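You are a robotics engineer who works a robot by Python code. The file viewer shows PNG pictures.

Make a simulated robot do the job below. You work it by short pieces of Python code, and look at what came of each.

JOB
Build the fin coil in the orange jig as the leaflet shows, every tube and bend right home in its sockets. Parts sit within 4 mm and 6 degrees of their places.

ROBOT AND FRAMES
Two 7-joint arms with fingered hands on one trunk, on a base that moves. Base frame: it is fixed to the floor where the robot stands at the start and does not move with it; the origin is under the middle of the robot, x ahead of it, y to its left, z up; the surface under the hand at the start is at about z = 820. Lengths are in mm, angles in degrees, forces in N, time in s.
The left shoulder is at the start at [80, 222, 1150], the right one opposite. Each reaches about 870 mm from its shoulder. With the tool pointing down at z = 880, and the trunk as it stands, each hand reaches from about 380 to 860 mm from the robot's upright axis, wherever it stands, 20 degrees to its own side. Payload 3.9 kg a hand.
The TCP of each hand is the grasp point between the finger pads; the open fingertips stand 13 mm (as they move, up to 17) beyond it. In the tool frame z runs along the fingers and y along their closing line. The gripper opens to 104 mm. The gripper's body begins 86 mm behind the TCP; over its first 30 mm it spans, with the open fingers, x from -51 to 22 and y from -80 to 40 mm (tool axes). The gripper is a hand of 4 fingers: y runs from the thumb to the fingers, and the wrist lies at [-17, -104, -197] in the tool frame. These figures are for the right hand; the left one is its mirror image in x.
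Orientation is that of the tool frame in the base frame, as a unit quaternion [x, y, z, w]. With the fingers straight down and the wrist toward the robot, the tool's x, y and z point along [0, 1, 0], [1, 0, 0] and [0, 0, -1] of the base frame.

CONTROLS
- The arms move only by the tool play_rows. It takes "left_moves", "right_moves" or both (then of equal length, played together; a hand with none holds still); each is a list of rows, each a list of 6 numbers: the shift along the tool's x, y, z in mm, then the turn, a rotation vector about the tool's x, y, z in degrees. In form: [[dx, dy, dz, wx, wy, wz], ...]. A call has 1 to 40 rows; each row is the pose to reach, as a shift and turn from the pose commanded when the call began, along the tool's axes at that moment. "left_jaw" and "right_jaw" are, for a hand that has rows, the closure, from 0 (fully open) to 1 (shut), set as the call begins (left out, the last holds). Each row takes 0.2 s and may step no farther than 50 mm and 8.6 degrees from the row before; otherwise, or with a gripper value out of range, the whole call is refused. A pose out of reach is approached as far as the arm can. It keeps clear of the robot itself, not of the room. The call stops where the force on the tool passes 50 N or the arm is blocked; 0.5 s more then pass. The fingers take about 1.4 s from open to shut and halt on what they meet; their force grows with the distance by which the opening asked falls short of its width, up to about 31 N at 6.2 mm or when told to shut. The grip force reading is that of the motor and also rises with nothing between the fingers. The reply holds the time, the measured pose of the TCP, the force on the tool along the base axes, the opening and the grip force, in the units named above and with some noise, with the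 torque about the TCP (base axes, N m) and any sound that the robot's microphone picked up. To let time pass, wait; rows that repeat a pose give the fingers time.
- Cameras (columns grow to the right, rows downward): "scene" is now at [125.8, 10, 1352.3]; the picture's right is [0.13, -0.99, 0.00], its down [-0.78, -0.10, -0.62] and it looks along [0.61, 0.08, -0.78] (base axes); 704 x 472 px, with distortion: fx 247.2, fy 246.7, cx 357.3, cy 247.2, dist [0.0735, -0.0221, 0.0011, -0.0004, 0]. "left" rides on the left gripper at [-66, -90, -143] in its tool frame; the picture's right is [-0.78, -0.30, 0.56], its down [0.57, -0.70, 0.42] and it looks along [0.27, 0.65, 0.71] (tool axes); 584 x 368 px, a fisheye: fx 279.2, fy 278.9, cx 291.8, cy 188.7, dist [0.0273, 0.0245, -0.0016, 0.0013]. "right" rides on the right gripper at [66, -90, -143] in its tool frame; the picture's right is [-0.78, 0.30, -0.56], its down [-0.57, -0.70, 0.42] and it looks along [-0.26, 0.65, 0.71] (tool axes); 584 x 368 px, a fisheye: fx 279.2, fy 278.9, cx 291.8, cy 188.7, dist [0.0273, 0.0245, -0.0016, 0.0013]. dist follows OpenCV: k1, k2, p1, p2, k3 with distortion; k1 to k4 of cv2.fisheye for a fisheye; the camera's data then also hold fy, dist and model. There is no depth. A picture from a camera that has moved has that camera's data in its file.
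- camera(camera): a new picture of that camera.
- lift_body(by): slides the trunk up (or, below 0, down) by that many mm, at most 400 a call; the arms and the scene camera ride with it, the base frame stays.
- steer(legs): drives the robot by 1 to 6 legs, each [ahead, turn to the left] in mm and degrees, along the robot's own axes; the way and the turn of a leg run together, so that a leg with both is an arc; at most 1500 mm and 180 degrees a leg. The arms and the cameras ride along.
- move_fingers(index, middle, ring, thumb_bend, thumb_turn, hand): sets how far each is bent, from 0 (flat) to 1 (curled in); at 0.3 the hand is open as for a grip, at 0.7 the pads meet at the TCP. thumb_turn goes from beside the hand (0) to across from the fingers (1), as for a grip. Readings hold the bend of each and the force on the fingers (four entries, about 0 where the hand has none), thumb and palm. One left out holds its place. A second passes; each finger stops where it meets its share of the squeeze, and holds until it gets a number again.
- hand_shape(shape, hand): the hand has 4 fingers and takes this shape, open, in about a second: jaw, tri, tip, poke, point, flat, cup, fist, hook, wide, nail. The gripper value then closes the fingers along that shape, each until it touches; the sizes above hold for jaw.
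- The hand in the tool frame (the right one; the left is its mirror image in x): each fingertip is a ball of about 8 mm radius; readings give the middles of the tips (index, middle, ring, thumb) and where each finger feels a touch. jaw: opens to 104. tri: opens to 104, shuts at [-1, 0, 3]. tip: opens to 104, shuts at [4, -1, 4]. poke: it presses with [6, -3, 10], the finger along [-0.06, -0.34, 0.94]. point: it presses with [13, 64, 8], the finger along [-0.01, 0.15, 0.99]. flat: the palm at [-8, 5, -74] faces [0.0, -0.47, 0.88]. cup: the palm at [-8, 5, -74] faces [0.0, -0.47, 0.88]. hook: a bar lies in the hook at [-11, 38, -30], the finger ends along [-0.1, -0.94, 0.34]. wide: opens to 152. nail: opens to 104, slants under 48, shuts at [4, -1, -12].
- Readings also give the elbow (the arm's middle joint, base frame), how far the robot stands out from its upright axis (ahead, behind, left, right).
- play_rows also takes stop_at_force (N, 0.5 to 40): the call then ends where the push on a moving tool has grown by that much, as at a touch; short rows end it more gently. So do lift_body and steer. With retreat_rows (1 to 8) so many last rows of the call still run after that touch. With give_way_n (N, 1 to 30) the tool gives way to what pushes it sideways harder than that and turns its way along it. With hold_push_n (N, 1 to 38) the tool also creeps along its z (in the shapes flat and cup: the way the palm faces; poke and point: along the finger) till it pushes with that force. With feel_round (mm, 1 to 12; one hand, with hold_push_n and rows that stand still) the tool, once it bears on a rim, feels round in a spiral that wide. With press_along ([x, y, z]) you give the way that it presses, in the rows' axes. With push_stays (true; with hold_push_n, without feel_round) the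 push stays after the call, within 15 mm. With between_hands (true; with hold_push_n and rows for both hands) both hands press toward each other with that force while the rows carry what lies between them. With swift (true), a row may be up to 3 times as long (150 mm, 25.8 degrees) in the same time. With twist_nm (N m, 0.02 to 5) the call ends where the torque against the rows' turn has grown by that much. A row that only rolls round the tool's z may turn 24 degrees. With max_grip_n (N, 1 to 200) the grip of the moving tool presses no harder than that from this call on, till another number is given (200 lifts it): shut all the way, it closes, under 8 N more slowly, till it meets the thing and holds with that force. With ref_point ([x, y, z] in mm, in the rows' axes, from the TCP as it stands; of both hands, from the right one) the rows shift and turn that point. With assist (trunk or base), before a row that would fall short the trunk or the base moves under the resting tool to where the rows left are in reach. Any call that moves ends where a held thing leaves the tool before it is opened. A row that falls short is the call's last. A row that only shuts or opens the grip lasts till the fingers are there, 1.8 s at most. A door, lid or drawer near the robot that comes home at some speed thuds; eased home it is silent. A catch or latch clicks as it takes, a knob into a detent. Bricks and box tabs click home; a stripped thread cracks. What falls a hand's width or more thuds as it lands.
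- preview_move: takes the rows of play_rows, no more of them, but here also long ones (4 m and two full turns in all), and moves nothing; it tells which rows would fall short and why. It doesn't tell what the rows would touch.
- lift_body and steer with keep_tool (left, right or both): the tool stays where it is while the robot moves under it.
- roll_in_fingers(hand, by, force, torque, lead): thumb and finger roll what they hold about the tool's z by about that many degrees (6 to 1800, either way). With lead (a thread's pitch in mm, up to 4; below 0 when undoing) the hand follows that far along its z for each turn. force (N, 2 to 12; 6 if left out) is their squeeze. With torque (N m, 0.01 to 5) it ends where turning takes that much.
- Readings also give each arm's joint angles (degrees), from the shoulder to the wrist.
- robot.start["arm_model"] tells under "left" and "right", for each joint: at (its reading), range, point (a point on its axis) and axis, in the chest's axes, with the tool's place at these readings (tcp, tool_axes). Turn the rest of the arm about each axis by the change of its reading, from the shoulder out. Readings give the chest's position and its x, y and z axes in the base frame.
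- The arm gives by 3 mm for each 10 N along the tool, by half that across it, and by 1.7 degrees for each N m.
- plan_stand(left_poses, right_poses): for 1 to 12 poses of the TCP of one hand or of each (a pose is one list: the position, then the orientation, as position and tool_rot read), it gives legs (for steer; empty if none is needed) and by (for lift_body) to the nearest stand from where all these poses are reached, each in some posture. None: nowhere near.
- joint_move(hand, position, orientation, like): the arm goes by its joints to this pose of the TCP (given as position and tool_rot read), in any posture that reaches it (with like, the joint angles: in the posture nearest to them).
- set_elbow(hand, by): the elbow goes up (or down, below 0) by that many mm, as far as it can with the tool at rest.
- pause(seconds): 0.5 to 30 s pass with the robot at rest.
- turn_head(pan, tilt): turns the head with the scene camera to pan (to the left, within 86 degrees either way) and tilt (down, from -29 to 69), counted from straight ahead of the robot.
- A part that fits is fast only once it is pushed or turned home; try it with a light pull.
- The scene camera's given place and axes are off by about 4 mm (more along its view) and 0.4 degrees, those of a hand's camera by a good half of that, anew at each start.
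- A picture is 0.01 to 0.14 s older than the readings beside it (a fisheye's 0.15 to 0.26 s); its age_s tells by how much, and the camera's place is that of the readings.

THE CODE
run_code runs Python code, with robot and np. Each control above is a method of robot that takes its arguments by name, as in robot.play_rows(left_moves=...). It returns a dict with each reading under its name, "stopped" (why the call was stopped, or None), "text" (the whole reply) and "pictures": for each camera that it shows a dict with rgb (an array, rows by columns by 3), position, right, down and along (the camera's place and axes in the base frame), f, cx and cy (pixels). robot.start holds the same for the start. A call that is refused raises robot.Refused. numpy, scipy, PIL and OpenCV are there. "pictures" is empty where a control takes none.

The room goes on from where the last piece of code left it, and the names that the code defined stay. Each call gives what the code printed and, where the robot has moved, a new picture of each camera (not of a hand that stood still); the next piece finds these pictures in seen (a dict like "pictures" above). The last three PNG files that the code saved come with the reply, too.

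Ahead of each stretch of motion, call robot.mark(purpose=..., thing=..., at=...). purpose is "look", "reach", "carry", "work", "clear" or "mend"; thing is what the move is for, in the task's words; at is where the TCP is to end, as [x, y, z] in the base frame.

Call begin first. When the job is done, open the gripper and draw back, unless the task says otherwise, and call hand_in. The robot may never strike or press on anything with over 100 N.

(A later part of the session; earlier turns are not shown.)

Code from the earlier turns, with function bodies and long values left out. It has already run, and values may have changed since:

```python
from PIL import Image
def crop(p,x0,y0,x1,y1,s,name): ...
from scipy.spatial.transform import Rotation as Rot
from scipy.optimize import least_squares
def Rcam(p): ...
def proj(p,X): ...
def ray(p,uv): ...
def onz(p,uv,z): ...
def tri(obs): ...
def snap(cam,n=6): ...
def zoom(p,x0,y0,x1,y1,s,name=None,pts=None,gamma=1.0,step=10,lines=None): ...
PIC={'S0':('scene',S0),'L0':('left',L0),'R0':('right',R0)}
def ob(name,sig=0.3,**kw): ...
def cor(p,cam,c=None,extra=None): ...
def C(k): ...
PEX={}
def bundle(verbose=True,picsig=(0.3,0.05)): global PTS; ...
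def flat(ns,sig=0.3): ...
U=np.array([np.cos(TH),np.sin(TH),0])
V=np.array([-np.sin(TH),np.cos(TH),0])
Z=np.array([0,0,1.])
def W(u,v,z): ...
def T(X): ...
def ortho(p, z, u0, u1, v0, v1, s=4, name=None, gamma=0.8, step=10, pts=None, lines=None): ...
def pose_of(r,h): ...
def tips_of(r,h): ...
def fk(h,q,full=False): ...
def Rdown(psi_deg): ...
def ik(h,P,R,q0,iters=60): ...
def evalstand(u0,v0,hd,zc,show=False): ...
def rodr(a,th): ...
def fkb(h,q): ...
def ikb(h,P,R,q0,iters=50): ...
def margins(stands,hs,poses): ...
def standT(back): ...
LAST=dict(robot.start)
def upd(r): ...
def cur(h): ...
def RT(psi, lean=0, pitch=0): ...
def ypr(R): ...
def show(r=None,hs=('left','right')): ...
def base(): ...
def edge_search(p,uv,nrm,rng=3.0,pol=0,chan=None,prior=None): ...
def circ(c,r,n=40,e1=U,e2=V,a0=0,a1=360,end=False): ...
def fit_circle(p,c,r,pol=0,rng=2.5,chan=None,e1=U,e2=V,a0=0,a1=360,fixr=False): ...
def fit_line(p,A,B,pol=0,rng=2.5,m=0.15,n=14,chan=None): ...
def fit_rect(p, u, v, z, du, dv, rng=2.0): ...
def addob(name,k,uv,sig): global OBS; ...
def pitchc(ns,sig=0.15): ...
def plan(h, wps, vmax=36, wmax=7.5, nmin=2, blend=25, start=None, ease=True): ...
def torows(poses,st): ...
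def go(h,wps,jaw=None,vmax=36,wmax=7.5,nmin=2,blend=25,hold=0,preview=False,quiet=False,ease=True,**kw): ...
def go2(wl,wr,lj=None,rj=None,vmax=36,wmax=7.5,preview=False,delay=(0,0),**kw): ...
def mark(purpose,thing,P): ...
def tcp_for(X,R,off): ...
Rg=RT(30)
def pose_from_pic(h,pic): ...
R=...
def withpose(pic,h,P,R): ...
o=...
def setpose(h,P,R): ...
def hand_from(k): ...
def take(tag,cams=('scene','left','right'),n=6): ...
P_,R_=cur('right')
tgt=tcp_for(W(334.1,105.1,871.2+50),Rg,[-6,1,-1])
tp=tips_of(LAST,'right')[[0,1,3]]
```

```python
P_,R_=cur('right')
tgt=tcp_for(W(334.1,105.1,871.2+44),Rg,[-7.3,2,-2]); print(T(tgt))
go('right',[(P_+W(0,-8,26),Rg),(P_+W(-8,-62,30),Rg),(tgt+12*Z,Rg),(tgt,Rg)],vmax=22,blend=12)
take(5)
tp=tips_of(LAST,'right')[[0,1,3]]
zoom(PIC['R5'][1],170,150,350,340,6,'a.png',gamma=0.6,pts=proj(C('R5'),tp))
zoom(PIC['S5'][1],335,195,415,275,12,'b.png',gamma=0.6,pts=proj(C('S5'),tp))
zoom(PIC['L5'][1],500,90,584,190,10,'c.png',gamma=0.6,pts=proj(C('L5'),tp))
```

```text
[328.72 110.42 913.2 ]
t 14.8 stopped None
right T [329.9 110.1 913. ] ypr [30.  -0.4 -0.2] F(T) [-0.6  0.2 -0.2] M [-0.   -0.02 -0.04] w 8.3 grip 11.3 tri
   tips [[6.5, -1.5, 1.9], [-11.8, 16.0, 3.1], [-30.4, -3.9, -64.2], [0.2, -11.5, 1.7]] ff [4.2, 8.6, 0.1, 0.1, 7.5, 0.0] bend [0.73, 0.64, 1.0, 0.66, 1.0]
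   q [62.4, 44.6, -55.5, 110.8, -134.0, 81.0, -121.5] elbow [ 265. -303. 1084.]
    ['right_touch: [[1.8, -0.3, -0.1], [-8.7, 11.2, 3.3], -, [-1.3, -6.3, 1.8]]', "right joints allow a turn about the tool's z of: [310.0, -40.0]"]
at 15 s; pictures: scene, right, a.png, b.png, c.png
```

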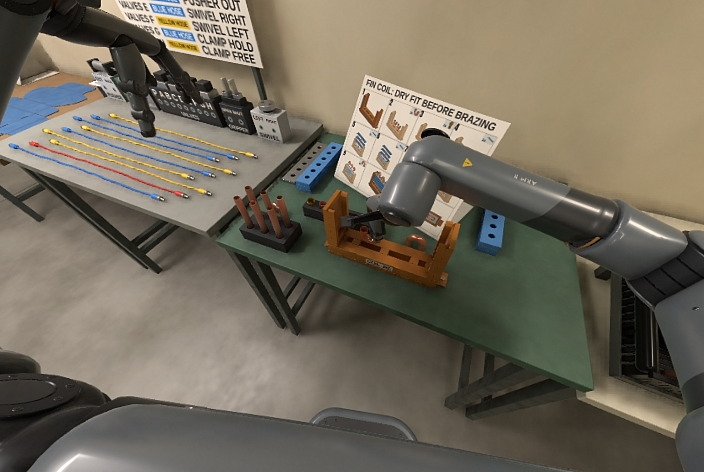

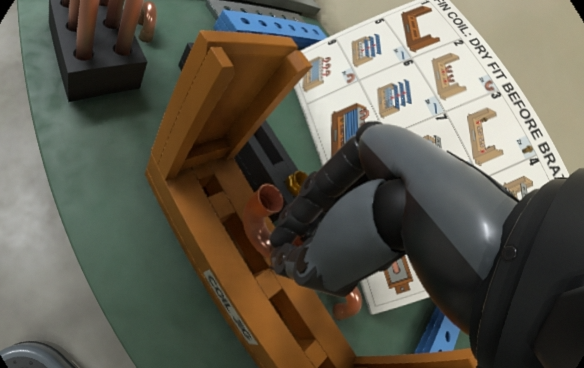

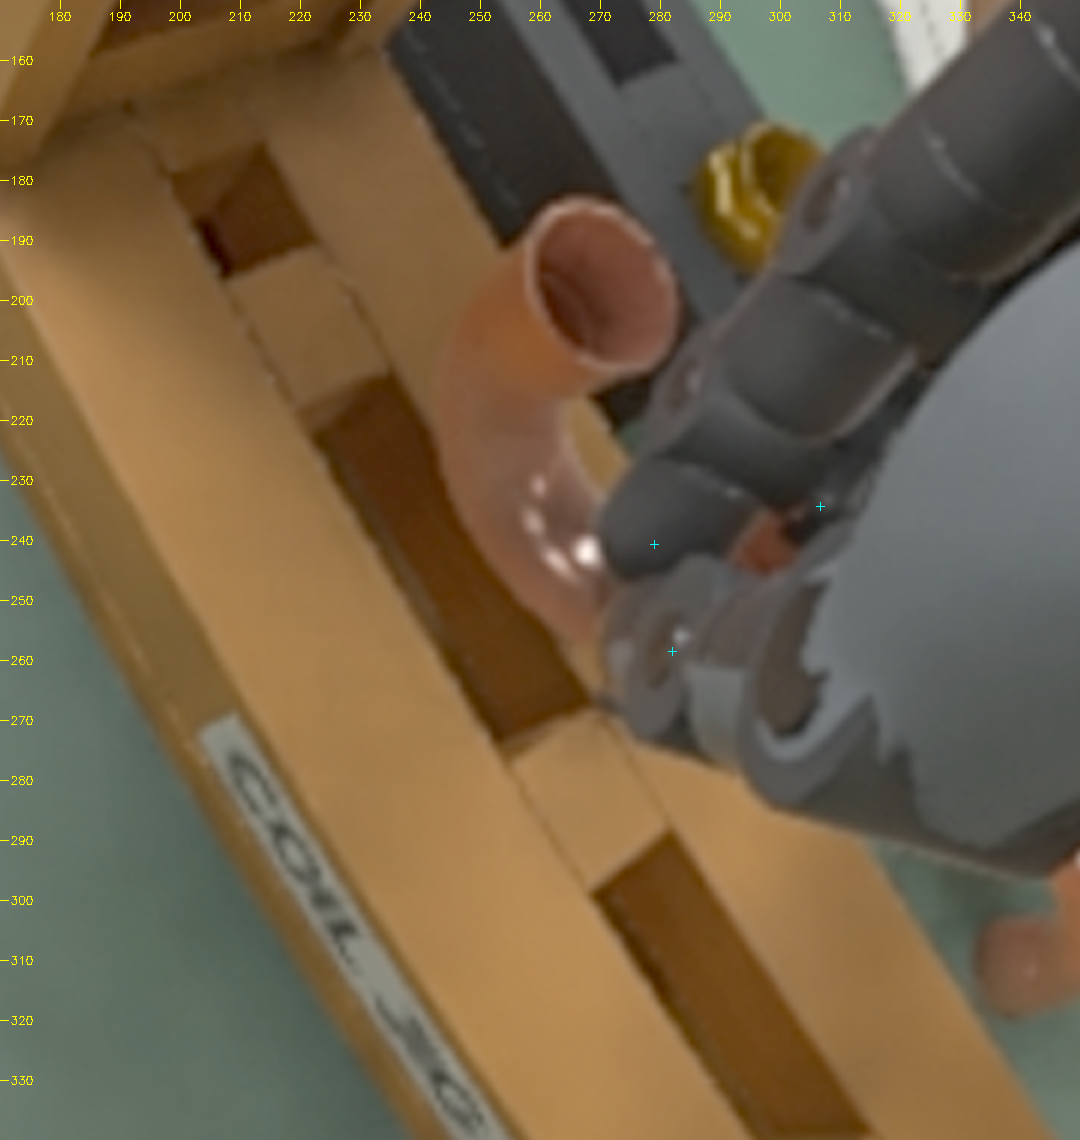

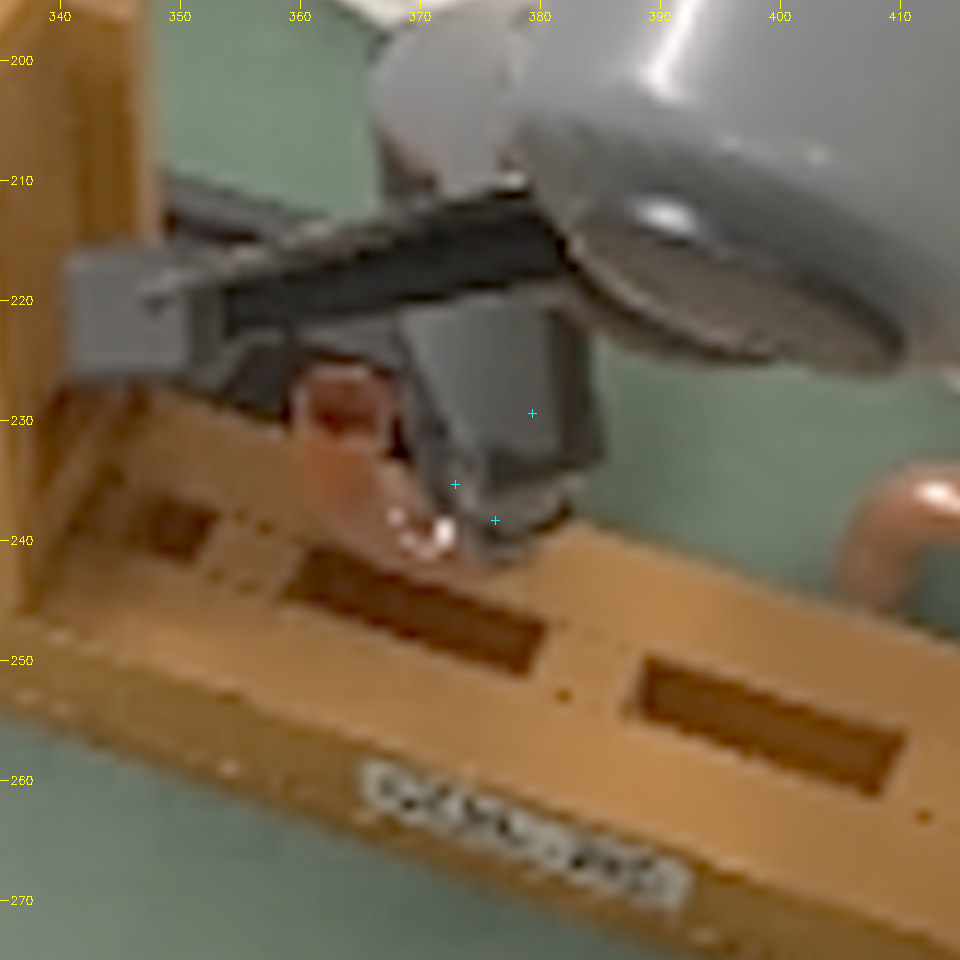

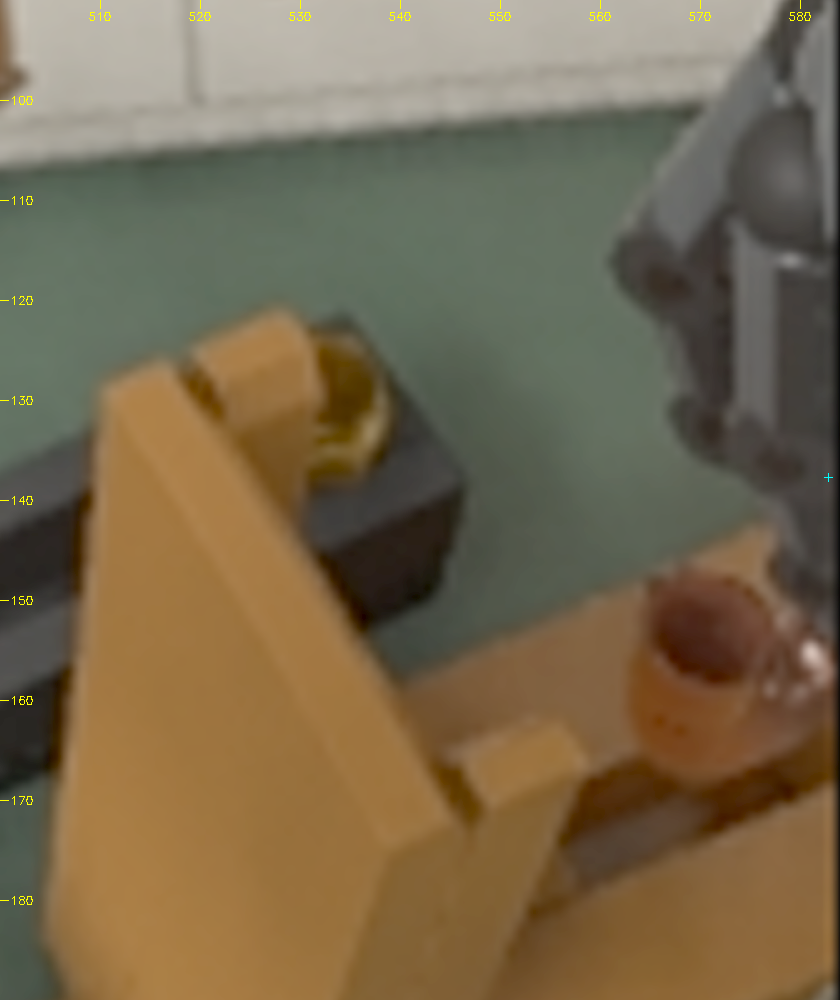

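```python
JY=np.radians(-0.22)
JC=np.array([334.1,86.2])
JA=np.cos(JY)*V-np.sin(JY)*U; JB=np.cos(JY)*U+np.sin(JY)*V
def J(b,a,z): return W(JC[0],JC[1],z)+b*JB+a*JA
def Jinv(X): d=np.array(X)-W(JC[0],JC[1],0); return np.stack([d@JB,d@JA,d@Z],-1)
def rectsegs(b0,b1,a0,a1,z):
    c=[J(b0,a0,z),J(b0,a1,z),J(b1,a1,z),J(b1,a0,z)]; return [(c[i],c[(i+1)%4]) for i in range(4)]
ZF=856.4; ZP=976.5
def jigsegs(floor=True):
    s=[]
    if floor:
        for a,l in((95,8.5),(38,27.6),(-38,27.6),(-95,8.5)): s+=rectsegs(-8.6,8.6,a-l,a+l,ZF)
        s+=[(J(36,-110,ZF),J(36,0,ZF)),(J(36,0,ZF),J(36,110,ZF)),(J(-36,-110,ZF),J(-36,0,ZF)),(J(-36,0,ZF),J(-36,110,ZF))]
    for g in(1,-1):
        s+=[(J(-36,g*140.2,ZP),J(36,g*140.2,ZP))]
        for b in(36,-36):
            s+=[(J(b,g*140.2,ZP),J(b,g*112.5,ZP)),(J(b,g*112.5,ZP),J(b,g*112.5,ZF+10))]
    return s
def refine(k,segs=None,circs=(),rngs=(4,2.5,1.5),sig=(1.0,0.1),verbose=True,draw=None,mask=None):
    segs=jigsegs() if segs is None else segs
    h,p=PIC[k]; ex=PEX.get(k,np.zeros(6)).copy(); ps=np.r_[[sig[0]]*3,[sig[1]]*3]
    for rng in rngs:
        q=cor(p,h,extra=ex); Q=[];N=[];Wt=[];X=[]
        for A,B in segs:
            L=np.linalg.norm(np.diff(proj(q,[A,B]),axis=0))
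            if L<5: continue
            a,n,w,x,t=fit_line(q,A,B,0,rng,0.15,int(np.clip(L/3,4,14)))
            if mask is not None: w=w*mask(a)
            Q.append(a);N.append(n);Wt.append(w);X.append(x)
        for c,r_ in circs:
            x=circ(c,r_,12);uv=proj(q,x);tg=proj(q,circ(c,r_,12,a0=1,a1=361))-uv;n=np.stack([tg[:,1],-tg[:,0]],1);n/=np.linalg.norm(n,axis=1)[:,None]
            t,s,ok=edge_search(q,uv,n,min(rng,2.5));Q.append(uv+t[:,None]*n);N.append(n);Wt.append(ok*1.0);X.append(x)
        Q,N,Wt,X=map(np.concatenate,(Q,N,Wt,X))
        f=lambda e:np.r_[((proj(cor(p,h,extra=e),X)-Q)*N).sum(1)*Wt/0.6,e/ps]
        so=least_squares(f,ex,loss=lambda z:_loss(z,len(X),rng)); ex=so.x
    PEX[k]=ex; res=so.fun[:len(X)]*0.6; good=(Wt>0.5)
    if verbose: print(k,'ex',ex,'inl',int((np.abs(res[good])<0.5).sum()),'/',int(good.sum()),'med',np.median(np.abs(res[good])).round(2))
    if draw:
        uv=Q[good&(np.abs(res)<0.5)]; x0,y0=uv.min(0)-15; x1,y1=uv.max(0)+15; s=min(1300/(x1-x0),1100/(y1-y0))
        zoom(p,x0,y0,x1,y1,s,draw,gamma=0.7,step=20,lines=[proj(C(k),np.linspace(A,B,8)) for A,B in segs])
def _loss(z,n,rng):
    c=(0.3*rng/0.6)**2; r=np.vstack([z,np.ones_like(z),np.zeros_like(z)])
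    t=1+z[:n]/c; r[0,:n]=c*np.log(t); r[1,:n]=1/t; r[2,:n]=-1/(c*t*t); return r
refine('R5',draw='a.png'); refine('S5'); refine('L5')
X,e=tri([(C('R5'),(270,197.3)),(C('L5'),(571.3,152.7)),(C('S5'),(363.6,228.3))]); print(Jinv(X),e)
P_,R_=hand_from('R5'); print(T(P_),ypr(R_),'held socket',Jinv(P_+R_@np.array([-7.3,2,-2])))
```

```text
R5 ex [ 0.22  0.51 -0.93 -0.02  0.1  -0.02] inl 193 / 212 med 0.15
S5 ex [ 0.04  0.24  0.21 -0.01 -0.    0.02] inl 166 / 181 med 0.12
L5 ex [ 0.97 -0.18 -0.76  0.01  0.07  0.04] inl 74 / 89 med 0.13
[ -2.28  54.86 917.57] [array([-0.5,  0.4]), array([-0. ,  0.1]), array([ 0.1, -0.2])]
[328.81 109.1  913.89] [29.94 -0.52 -0.23] held socket [  0.    17.58 915.96]
at 15 s; pictures: a.png
```

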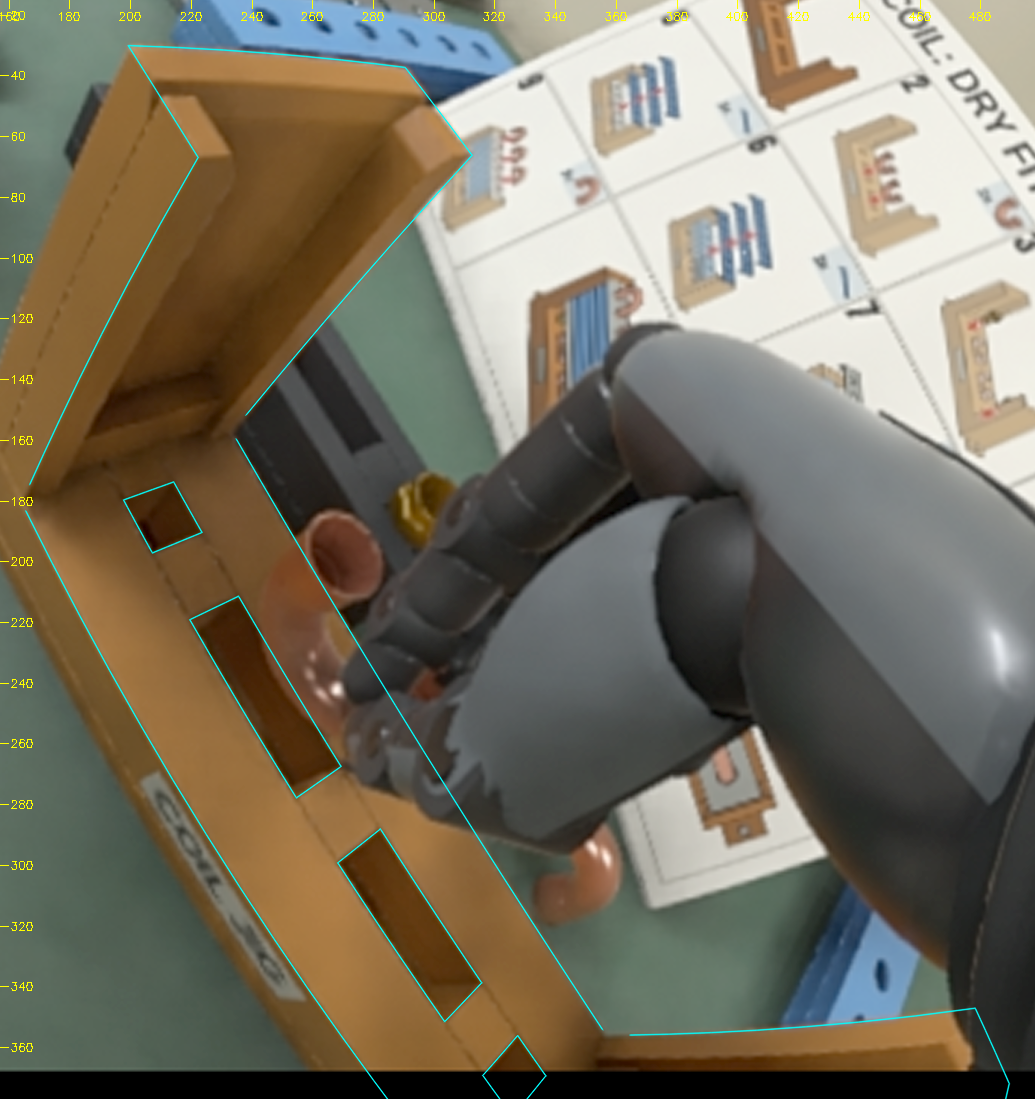

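```python
def sil(p,c,t,r):
    v=c-p['position']; n=np.cross(t,v); n/=np.linalg.norm(n,axis=1)[:,None]
    r=np.broadcast_to(r,len(c))[:,None]; return c+r*n,c-r*n
def bend_frame(x,up=True):
    # origin: midway between rims, in jig coordinates; x[3:6] small turns about b,a,z
    Rj=np.stack([JB,JA,Z],1); R=Rj@Rot.from_rotvec(np.radians(x[3:6])).as_matrix(); return J(*x[:3]),R
def bend_pts(p,x,shape,sgn=-1,rims=(1,),arc=(0,180)):
    h,rt,rr=shape; o,R=bend_frame(x); eb,ea,ez=R.T
    ang=np.radians(np.linspace(arc[0],arc[1],17))
    c=o+sgn*h*ez+19*(np.cos(ang)[:,None]*ea+sgn*np.sin(ang)[:,None]*ez); t=-np.sin(ang)[:,None]*ea+sgn*np.cos(ang)[:,None]*ez
    out=list(sil(p,c,t,rt))
    for g in rims: out.append(circ(o+g*19*ea,rr,25,eb,ea,end=True))
    return out
def fit_curves(ks,fn,x0,prior,rngs=(3,2,1.3),masks=None,draw=None,s=7,pad=12):
    x=np.array(x0,float); x00=x.copy()
    for rng in rngs:
        D=[]
        for k in ks:
            q=C(k); cs=fn(q,x,k); Q=[];N=[];Wt=[]
            for c in cs:
                uv=proj(q,c); tg=np.gradient(uv,axis=0); n=np.stack([tg[:,1],-tg[:,0]],1); n/=np.linalg.norm(n,axis=1)[:,None]+1e-9
                t,st,ok=edge_search(q,uv,n,rng); w=ok*np.clip(st/8,0,1)
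                if masks and k in masks: w=w*masks[k](uv)
                Q.append(uv+t[:,None]*n);N.append(n);Wt.append(w)
            D.append((k,q,np.concatenate(Q),np.concatenate(N),np.concatenate(Wt)))
        n=sum(len(d[2]) for d in D)
        f=lambda y:np.r_[np.concatenate([((proj(q,np.concatenate(fn(q,y,k)))-Q)*N).sum(1)*Wt/0.6 for k,q,Q,N,Wt in D]),(y-x00)/prior]
        so=least_squares(f,x,loss=lambda z:_loss(z,n,rng),x_scale=np.minimum(prior,2)); x=so.x
    sd=np.sqrt(np.diag(np.linalg.inv(so.jac.T@so.jac)))
    if draw:
        ims=[]
        for k in ks:
            q=C(k); L=[proj(q,c) for c in fn(q,x,k)]; uv=np.concatenate(L); x0_,y0_=uv.min(0)-pad; x1,y1=uv.max(0)+pad; sc=min(s*100/(y1-y0),1500/len(ks)/(x1-x0))
            ims.append(zoom(q,x0_,y0_,x1,y1,sc,None,gamma=0.65,lines=L))
        Hh=max(i.shape[0] for i in ims); Image.fromarray(np.hstack([np.pad(i,((0,Hh-i.shape[0]),(0,0),(0,0))) for i in ims])).save(draw)
    return x,sd
fn=lambda q,x,k: bend_pts(q,x[:6],x[6:9],-1,(1,),(0,120))
x,sd=fit_curves(['R5','L5','S5'],fn,[-1.1,36.2,916.8,2,0,3,18,8,9.8],np.array([2,2,2,5,5,4,2,0.5,0.5]),draw='a.png',masks={'R5':lambda uv:(uv[:,0]<270)|(uv[:,1]<215),'S5':lambda uv:(uv[:,0]<371)|(uv[:,1]>240)})
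print(x,sd); o,R=bend_frame(x); print('rims',Jinv(o+19*R[:,1]),Jinv(o-19*R[:,1]),'bottom',Jinv(o-(x[6]+19)*R[:,2]))
```

```text
Traceback (most recent call last):
  File "code33", line 39, in <module>
    x,sd=fit_curves(['R5','L5','S5'],fn,[-1.1,36.2,916.8,2,0,3,18,8,9.8],np.array([2,2,2,5,5,4,2,0.5,0.5]),draw='a.png',masks={'R5':lambda uv:(uv[:,0]<270)|(uv[:,1]<215),'S5':lambda uv:(uv[:,0]<371)|(uv[:,1]>240)})
         ~~~~~~~~~~^^^^^^^^^^^^^^^^^^^^^^^^^^^^^^^^^^^^^^^^^^^^^^^^^^^^^^^^^^^^^^^^^^^^^^^^^^^^^^^^^^^^^^^^^^^^^^^^^^^^^^^^^^^^^^^^^^^^^^^^^^^^^^^^^^^^^^^^^^^^^^^^^^^^^^^^^^^^^^^^^^^^^^^^^^^^^^^^^^^^^^^^^^^^^^^^^^^
  File "code33", line 34, in fit_curves
    q=C(k); L=[proj(q,c) for c in fn(q,x,k)]; uv=np.concatenate(L); x0_,y0_=uv.min(0)-pad; x1,y1=uv.max(0)+pad; sc=min(s*100/(y1-y0),1500/len(ks)/(x1-x0))
                                                                                                                                 ^^
NameError: name 'y0' is not defined
at 15 s; pictures: none, as the robot has not moved
```

```python
def draw_curves(ks,fn,x,name,s=7,pad=12,gamma=0.65):
    ims=[]
    for k in ks:
        q=C(k); L=[proj(q,c) for c in fn(q,x,k)]; uv=np.concatenate(L); x0,y0=uv.min(0)-pad; x1,y1=uv.max(0)+pad; sc=min(s*100/(y1-y0),1500/len(ks)/(x1-x0))
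        ims.append(zoom(q,x0,y0,x1,y1,sc,None,gamma=gamma,lines=L))
    Hh=max(i.shape[0] for i in ims); Image.fromarray(np.hstack([np.pad(i,((0,Hh-i.shape[0]),(0,0),(0,0))) for i in ims])).save(name)
_fc=fit_curves
def fit_curves(ks,fn,x0,prior,draw=None,s=7,pad=12,**kw):
    x,sd=_fc(ks,fn,x0,np.array(prior,float),**kw)
    if draw: draw_curves(ks,fn,x,draw,s,pad)
    return x,sd
x,sd=fit_curves(['R5','L5','S5'],fn,[-1.1,36.2,916.8,2,0,3,18,8,9.8],np.array([2,2,2,5,5,4,2,0.5,0.5]),draw='a.png',masks={'R5':lambda uv:(uv[:,0]<270)|(uv[:,1]<215),'S5':lambda uv:(uv[:,0]<371)|(uv[:,1]>240)})
print(x,sd); o,R=bend_frame(x); print('rims',Jinv(o+19*R[:,1]),Jinv(o-19*R[:,1]),'bottom',Jinv(o-(x[6]+19)*R[:,2]))
```

```text
[  0.45  36.18 918.04  -0.33   2.26   6.16  17.83   7.79   9.81] [0.65 0.19 0.62 0.97 1.27 1.43 0.86 0.13 0.16]
rims [ -1.59  55.07 917.97] [  2.5   17.29 918.11] bottom [ -0.98  35.88 881.24]
at 15 s; pictures: a.png
```

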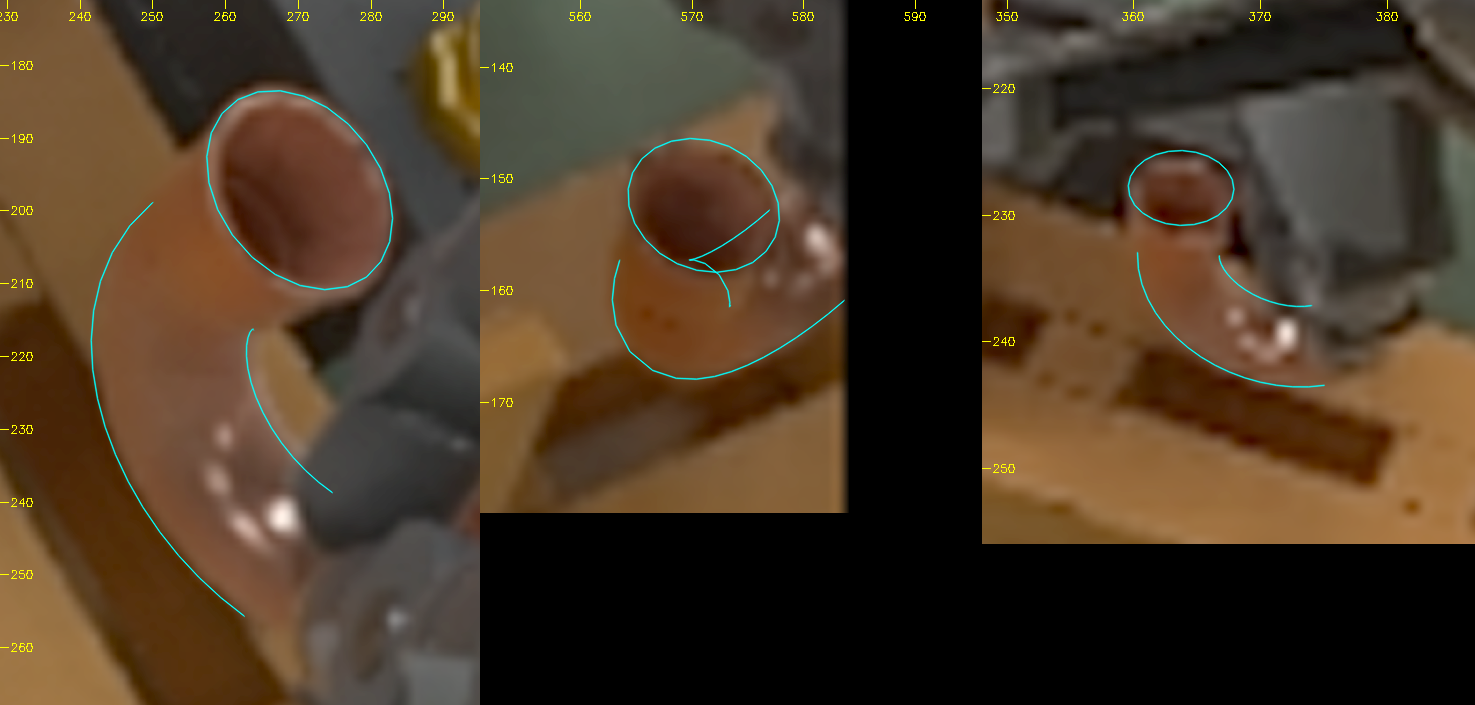

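```python
def carry_pose(P,R,o,Ro,o2,Ro2):
    dR=Ro2@Ro.T; return o2+dR@(P-o),dR@R
RJ=np.stack([JB,JA,Z],1)
P_,R_=hand_from('R5'); setpose('right',P_,R_)
o,Ro=bend_frame([0.0,36.2,917.8,0,1.5,4.8])
P1,R1=carry_pose(P_,R_,o,Ro,J(0,38,903),RJ); print(T(P1),ypr(R1))
go('right',[(P1,R1)],vmax=10,wmax=3)
go('right',[(P1-31.5*Z,R1)],vmax=5,stop_at_force=4)
```

```text
[327.83 111.39 898.93] [25.12 -1.22 -1.55]
t 15.7 stopped None
right T [328.8 111.6 898.8] ypr [25.1 -0.9 -1.5] F(T) [-0.7  0.1 -0.2] M [ 0.   -0.01 -0.05] w 8.3 grip 11.3 tri
   tips [[6.5, -1.5, 1.9], [-11.8, 16.0, 3.1], [-30.4, -3.9, -64.2], [0.2, -11.5, 1.7]] ff [4.2, 8.6, 0.0, 0.0, 7.5, 0.0] bend [0.73, 0.64, 1.0, 0.66, 1.0]
   q [62.2, 42.6, -57.4, 110.9, -138.8, 83.6, -115.3] elbow [ 261. -292. 1082.]
    ['right_touch: [[2.0, -0.1, 0.1], [-8.9, 11.1, 3.4], -, [-2.1, -6.8, 2.3]]', "right joints allow a turn about the tool's z of: [300.0, -40.0]"]
t 18.0 stopped stopped in row 8 (right hand): the force on the tool changed by as much as was asked; the commanded pose now lies on the row's line, as far along as the tool got
right T [327.9 112.5 870.5] ypr [25.1 -1.5 -1.8] F(T) [ 1.4 -0.2  0.9] M [-0.03  0.01 -0.01] w 8.4 grip 14.0 tri
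   tips [[6.6, -2.6, 1.2], [-11.6, 15.5, 3.2], [-30.4, -3.9, -64.2], [0.2, -12.5, 2.0]] ff [5.7, 10.5, 0.1, 0.0, 11.5, 0.1] bend [0.73, 0.65, 1.0, 0.66, 1.0]
   q [59.9, 41.6, -59.5, 110.4, -142.7, 81.9, -114.5] elbow [ 260. -291. 1065.]
    ['right_touch: [[2.4, -1.9, 0.1], [-8.4, 11.0, 1.3], -, [-1.1, -7.6, 2.9]]', "right joints allow a turn about the tool's z of: [300.0, -40.0]", "stopped in row 8 (right hand): the force on the tool changed by as much as was asked; the commanded pose now lies on the row's line, as far along as the tool got"]
at 18 s; pictures: scene, right
```

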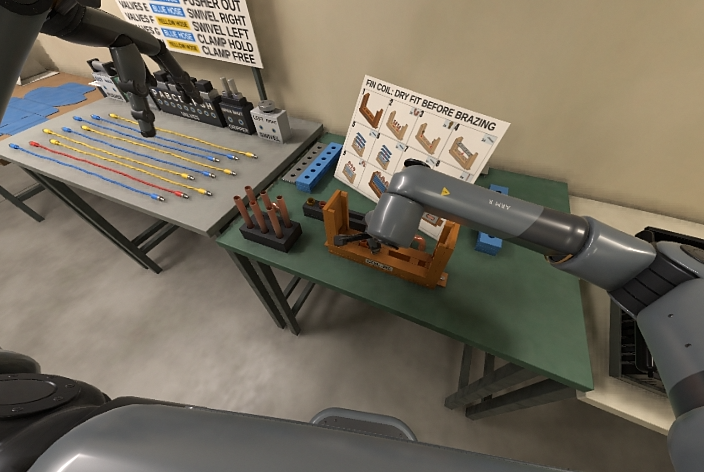

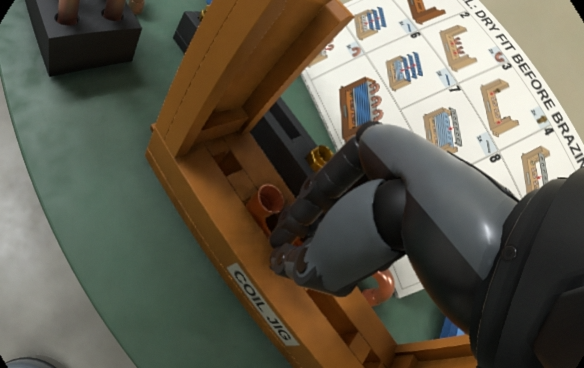

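```python
take(6); refine('R6'); refine('S6'); refine('L6')
def rimfit(ks,x0,r=9.8,draw=None,prior=(2,2,3,4,4,0.2),masks=None):
    def fn(q,x,k):
        R=RJ@Rot.from_rotvec(np.radians([x[3],x[4],0])).as_matrix(); return [circ(J(*x[:3]),x[5],37,R[:,0],R[:,1],end=True)]
    return fit_curves(ks,fn,np.r_[x0,0,0,r],prior,draw=draw,pad=30,masks=masks)
print(rimfit(['R6'],[0,57,874],draw='a.png',prior=(0.4,2,3,4,4,0.1)))
zoom(PIC['R6'][1],200,150,350,300,7,'b.png',gamma=0.55)
```

```text
R6 ex [-0.39  0.64  0.49 -0.02 -0.01 -0.01] inl 156 / 178 med 0.16
S6 ex [ 0.11  0.24  0.31 -0.   -0.01  0.04] inl 141 / 167 med 0.16
L6 ex [ 0.65 -0.15 -0.39 -0.    0.03  0.02] inl 64 / 84 med 0.18
(array([  0.04,  55.59, 873.12,   0.72,   4.3 ,   9.76]), array([0.39, 0.15, 0.48, 1.96, 1.36, 0.09]))
at 18 s; pictures: a.png, b.png
```

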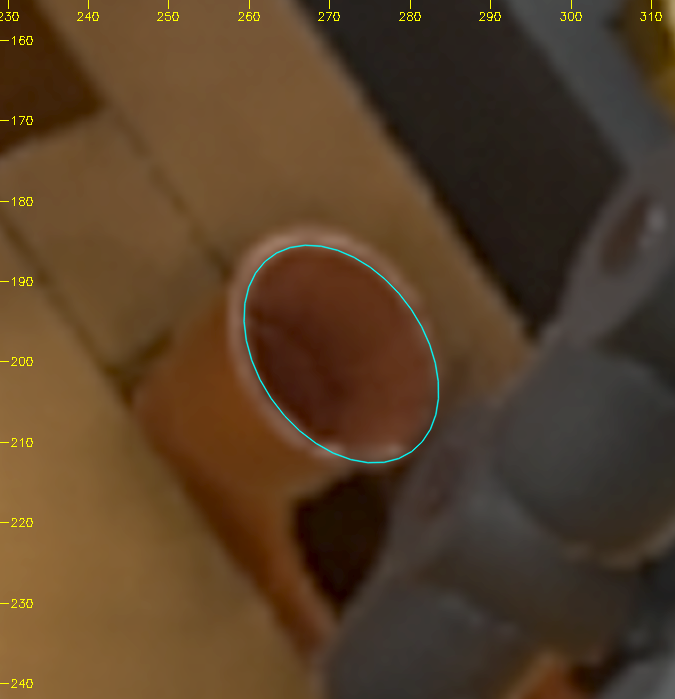

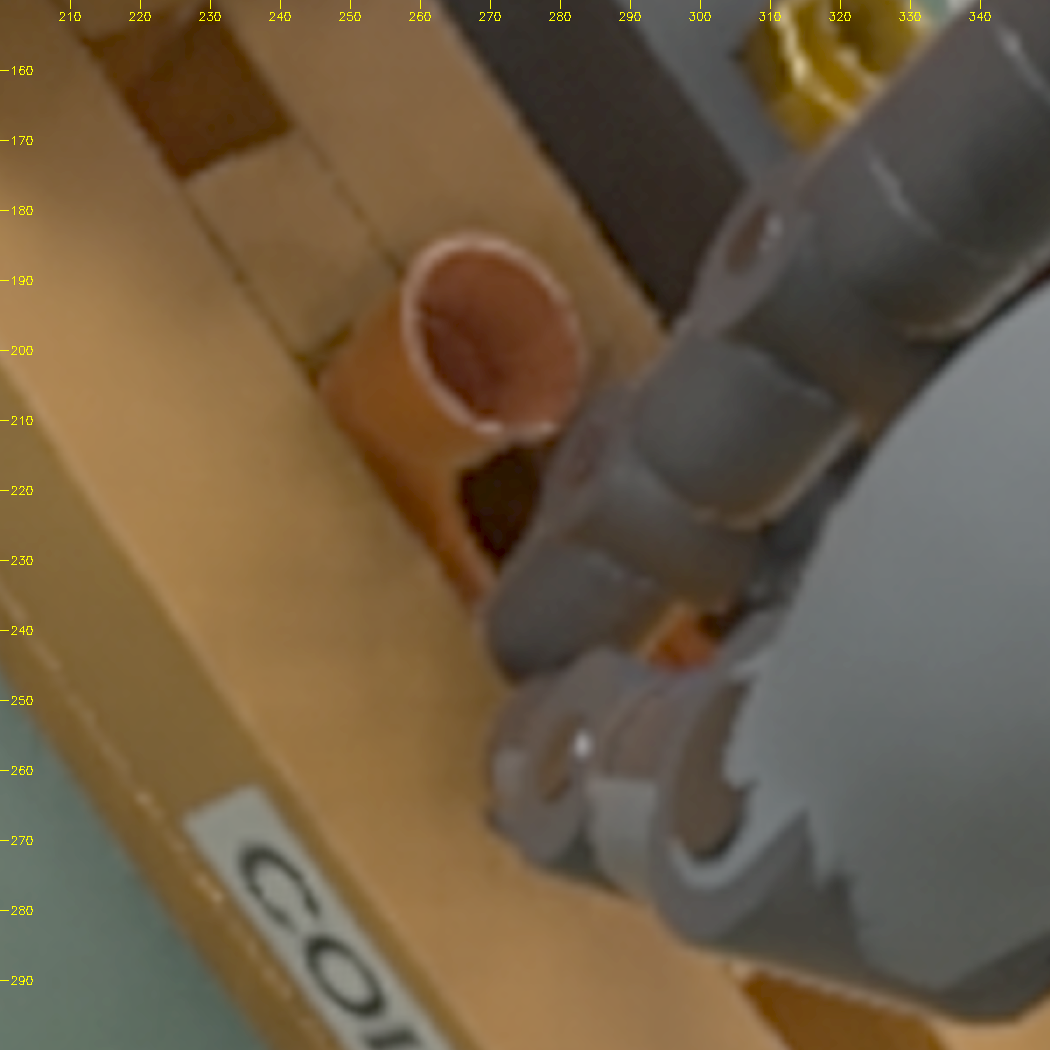

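```python
P_,R_=cur('right')
mark('clear','first lower bend',P_+50*Z)
r=upd(robot.play_rows(right_moves=[[0,0,-0.3,0,0,0]]*2,right_jaw=0.72)); show(r,('right',))
a=np.hstack([ortho(C(k),866,396,432,132,168,12,step=5,gamma=0.6) for k in ('R0','R1','R4')]); b=np.hstack([ortho(C(k),866,396,432,323,359,12,step=5,gamma=0.6) for k in ('L0','L1','R2')])
Image.fromarray(np.vstack([a,b])).save('a.png')
zoom(PIC['R3'][1],165,50,215,100,16,'b.png',gamma=0.6)
```

```text
t 19.7 stopped None
right T [326.8 112.4 872.6] ypr [25.2 -1.4 -1.8] F(T) [ 0.9 -0.3  4.4] M [-0.03  0.12  0.05] w 33.4 grip 0.0 tri
   tips [[9.5, 22.6, 4.2], [-11.2, 22.3, 4.0], [-29.8, -7.6, -53.3], [0.0, -28.3, 3.1]] ff [0.0, 0.1, 0.0, 0.1, 3.6, 0.0] bend [0.59, 0.59, 0.95, 0.56, 1.0]
   q [60.0, 41.6, -59.4, 110.4, -142.5, 82.0, -114.5] elbow [ 260. -289. 1066.]
    ['right_touch: [-, -, -, [3.4, -31.5, 12.8]]', "right joints allow a turn about the tool's z of: [300.0, -40.0]"]
at 20 s; pictures: scene, right, a.png, b.png
```

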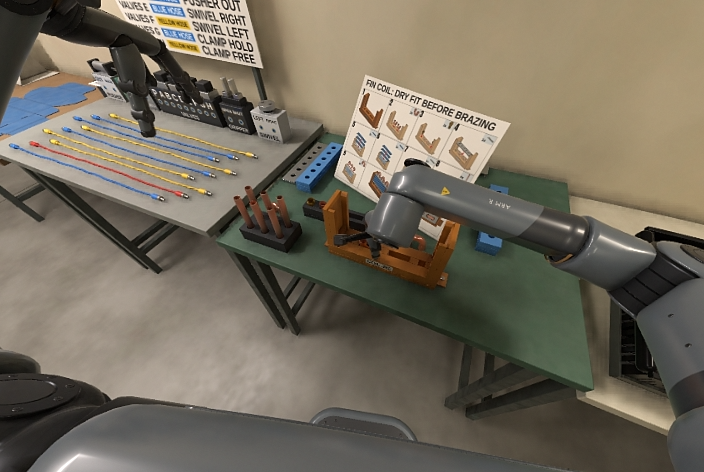

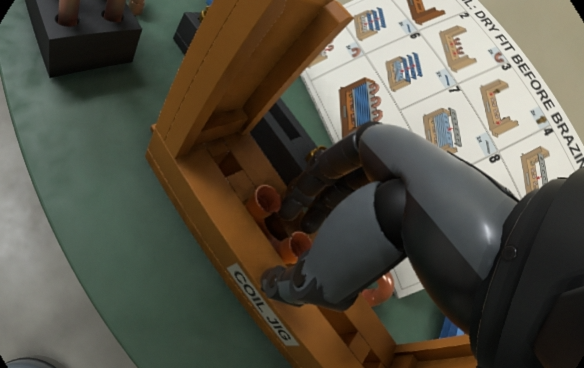

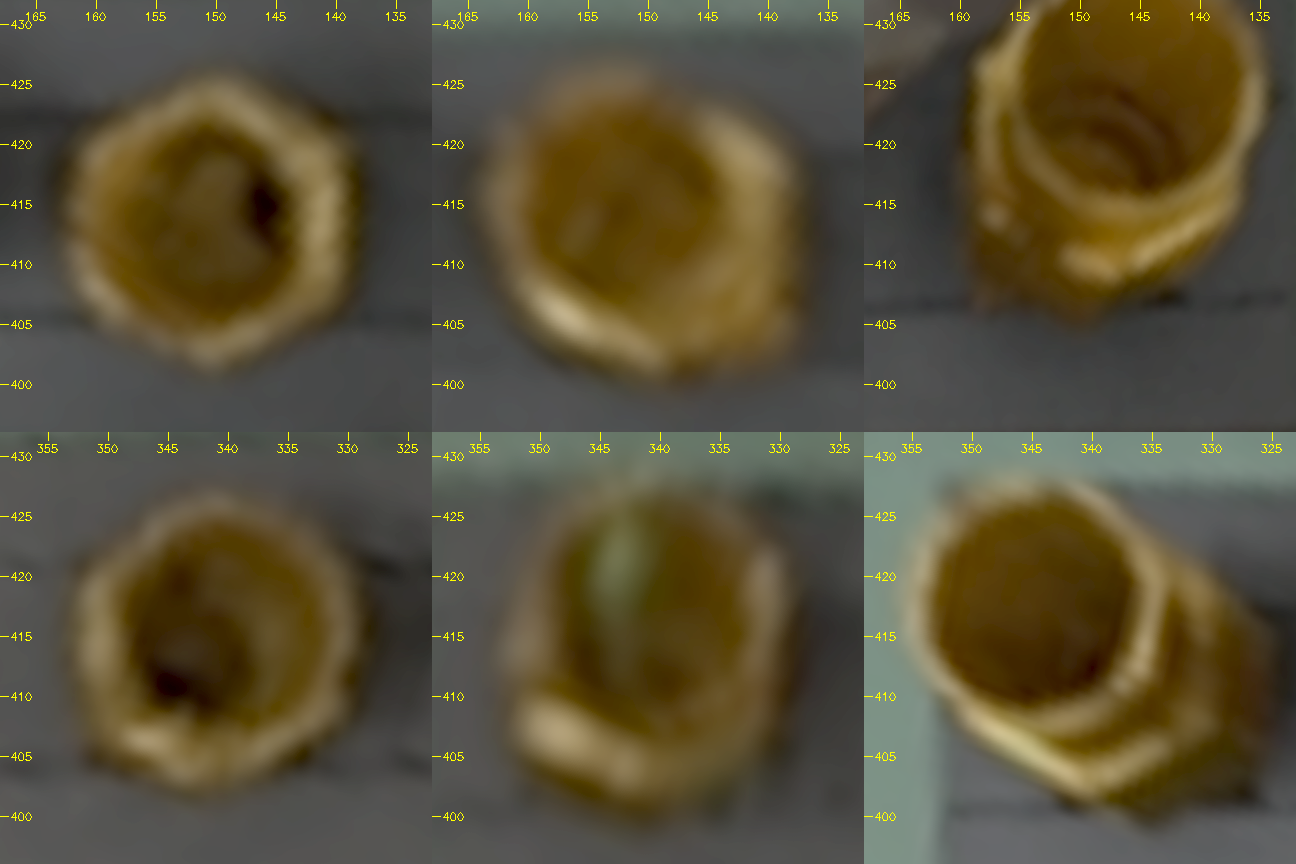

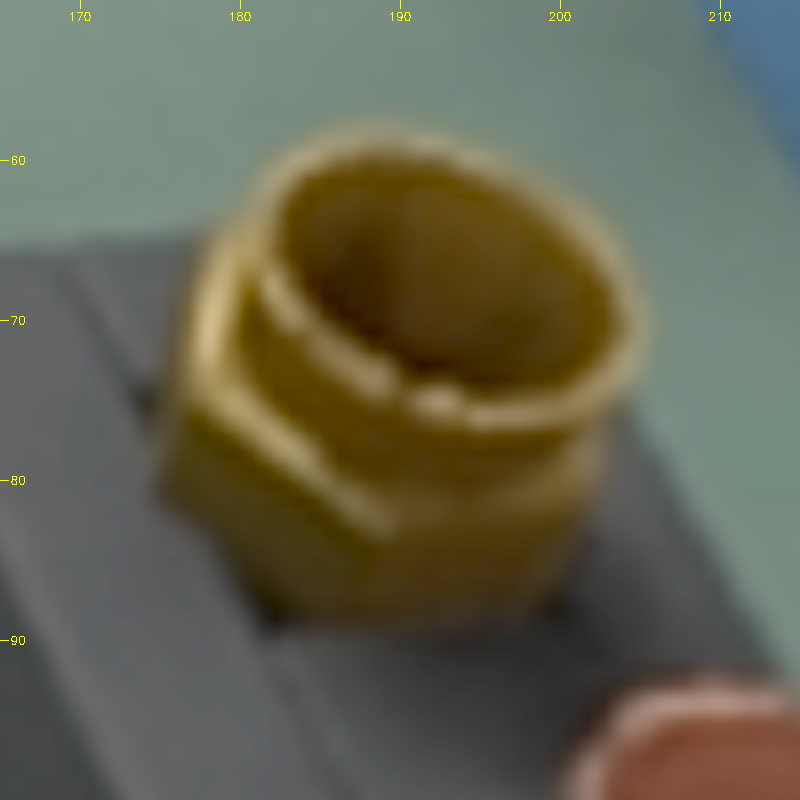

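```python
P_,R_=cur('right')
Rs=RT(30,12); Ps=tcp_for(W(413.5,149.9,867.5),Rs,[4,0,4]); print(T(Ps))
mark('reach','first brass stub',Ps)
go('right',[(P_+W(0,0,45),R_),(Ps+W(-6,-2,62),Rs)],vmax=28,blend=20)
r=upd(robot.hand_shape(shape='tip',hand='right'))
r=upd(robot.hand_shape(shape='tip',hand='left')); show()
```

```text
[415.87 145.79 870.58]
t 21.6 stopped None
right T [410.1 141.4 929.6] ypr [30.1 12.   0. ] F(T) [-0.1  0.1 -0.4] M [ 0.02 -0.02  0.  ] w 29.7 grip 0.1 tri
   tips [[9.5, 22.6, 4.2], [-11.2, 22.3, 4.0], [-29.8, -7.6, -53.3], [0.3, -23.8, 2.9]] ff [0.0, 0.0, 0.0, 0.1, 0.1, 0.0] bend [0.59, 0.59, 0.95, 0.59, 1.0]
   q [61.0, 41.6, -49.2, 91.7, -124.0, 66.9, -134.1] elbow [ 263. -290. 1076.]
    ["right joints allow a turn about the tool's z of: [130.0, -20.0]"]
t 23.4 stopped None
left T [ 241.2  448.2 1154.6] ypr [15.6  0.   0. ] F(T) [0.3 0.6 0.2] M [-0.01  0.01  0.03] w 98.1 grip 0.0 tip
   tips [[-12.1, 58.2, 2.6], [10.5, -2.3, -40.8], [29.4, -6.6, -54.4], [0.1, -59.8, 0.3]] ff [0.0, 0.1, 0.0, 0.0, 0.0, 0.1] bend [0.32, 0.9, 0.95, 0.3, 0.98]
   q [28.6, 74.5, 11.5, 119.9, 74.4, -100.5, 33.3] elbow [-119.  479. 1108.]
right T [410.3 141.9 929.3] ypr [30.1 11.9 -0. ] F(T) [-0.   0.4  1. ] M [-0.03  0.02 -0.02] w 96.6 grip 0.0 tip
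   tips [[11.9, 57.9, 3.0], [-11.1, -3.9, -46.5], [-29.8, -7.6, -53.3], [-0.4, -59.6, 1.1]] ff [0.0, 0.0, 0.1, 0.0, 0.1, 0.0] bend [0.31, 0.93, 0.95, 0.36, 0.97]
   q [61.0, 41.5, -49.2, 91.6, -124.1, 66.8, -134.0] elbow [ 262. -289. 1076.]
    []
at 23 s; pictures: scene, right, left
```

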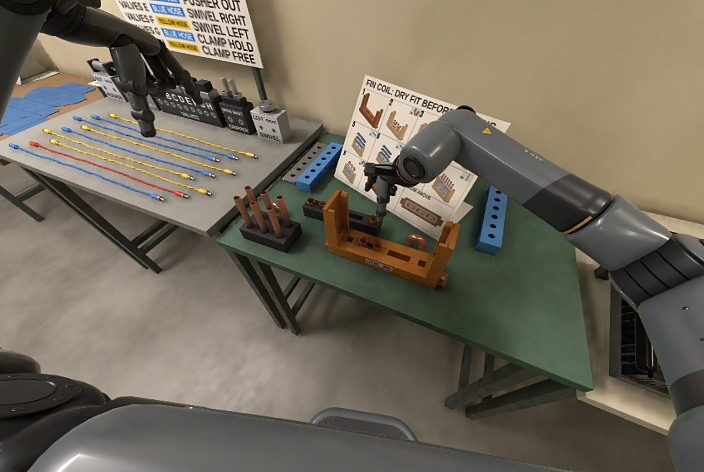

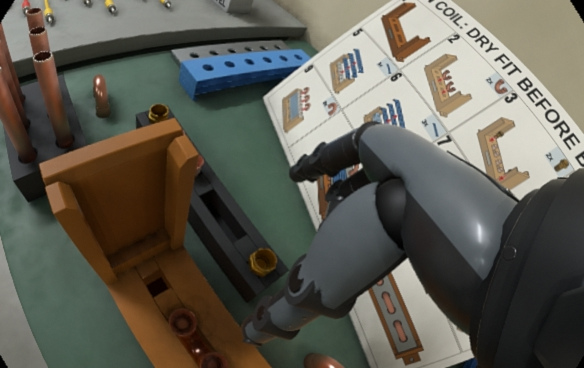

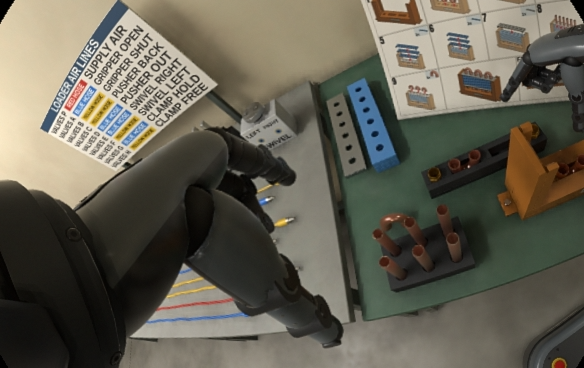

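```python
take(7); refine('R7'); refine('S7'); refine('L7')
P_,R_=hand_from('R7'); print(T(P_),ypr(R_))
print('seated rim',rimfit(['R7','S7'],[0,57,871],draw='a.png',prior=(1,1,2,3,3,0.2)))
print(Jinv(PTS['stubR']))
x,sd=rimfit(['R7','R4','R0','S7'],[79.1,64,871],r=10,draw='b.png',prior=(2,2,2,1,1,0.3)); print(x,sd,T(J(*x[:3])))
```

```text
R7 ex [-0.52 -0.68  0.26 -0.03 -0.05  0.02] inl 115 / 138 med 0.15
S7 ex [ 0.1   0.19  0.35 -0.01  0.    0.01] inl 179 / 191 med 0.11
L7 ex [ 0.85 -0.26 -0.62  0.01  0.06  0.05] inl 69 / 87 med 0.23
[410.28 142.49 929.9 ] [30.06 11.99  0.  ]
seated rim (array([  0.12,  57.4 , 870.44,  -0.8 ,   3.61,   9.87]), array([0.21, 0.22, 1.18, 2.88, 2.72, 0.12]))
[ 79.16  63.81 870.  ]
[ 81.16  63.58 872.66  -0.26  -0.31  10.48] [0.27 0.17 0.52 0.97 0.95 0.13] [415.5  149.47 872.66]
at 26 s; pictures: a.png, b.png
```

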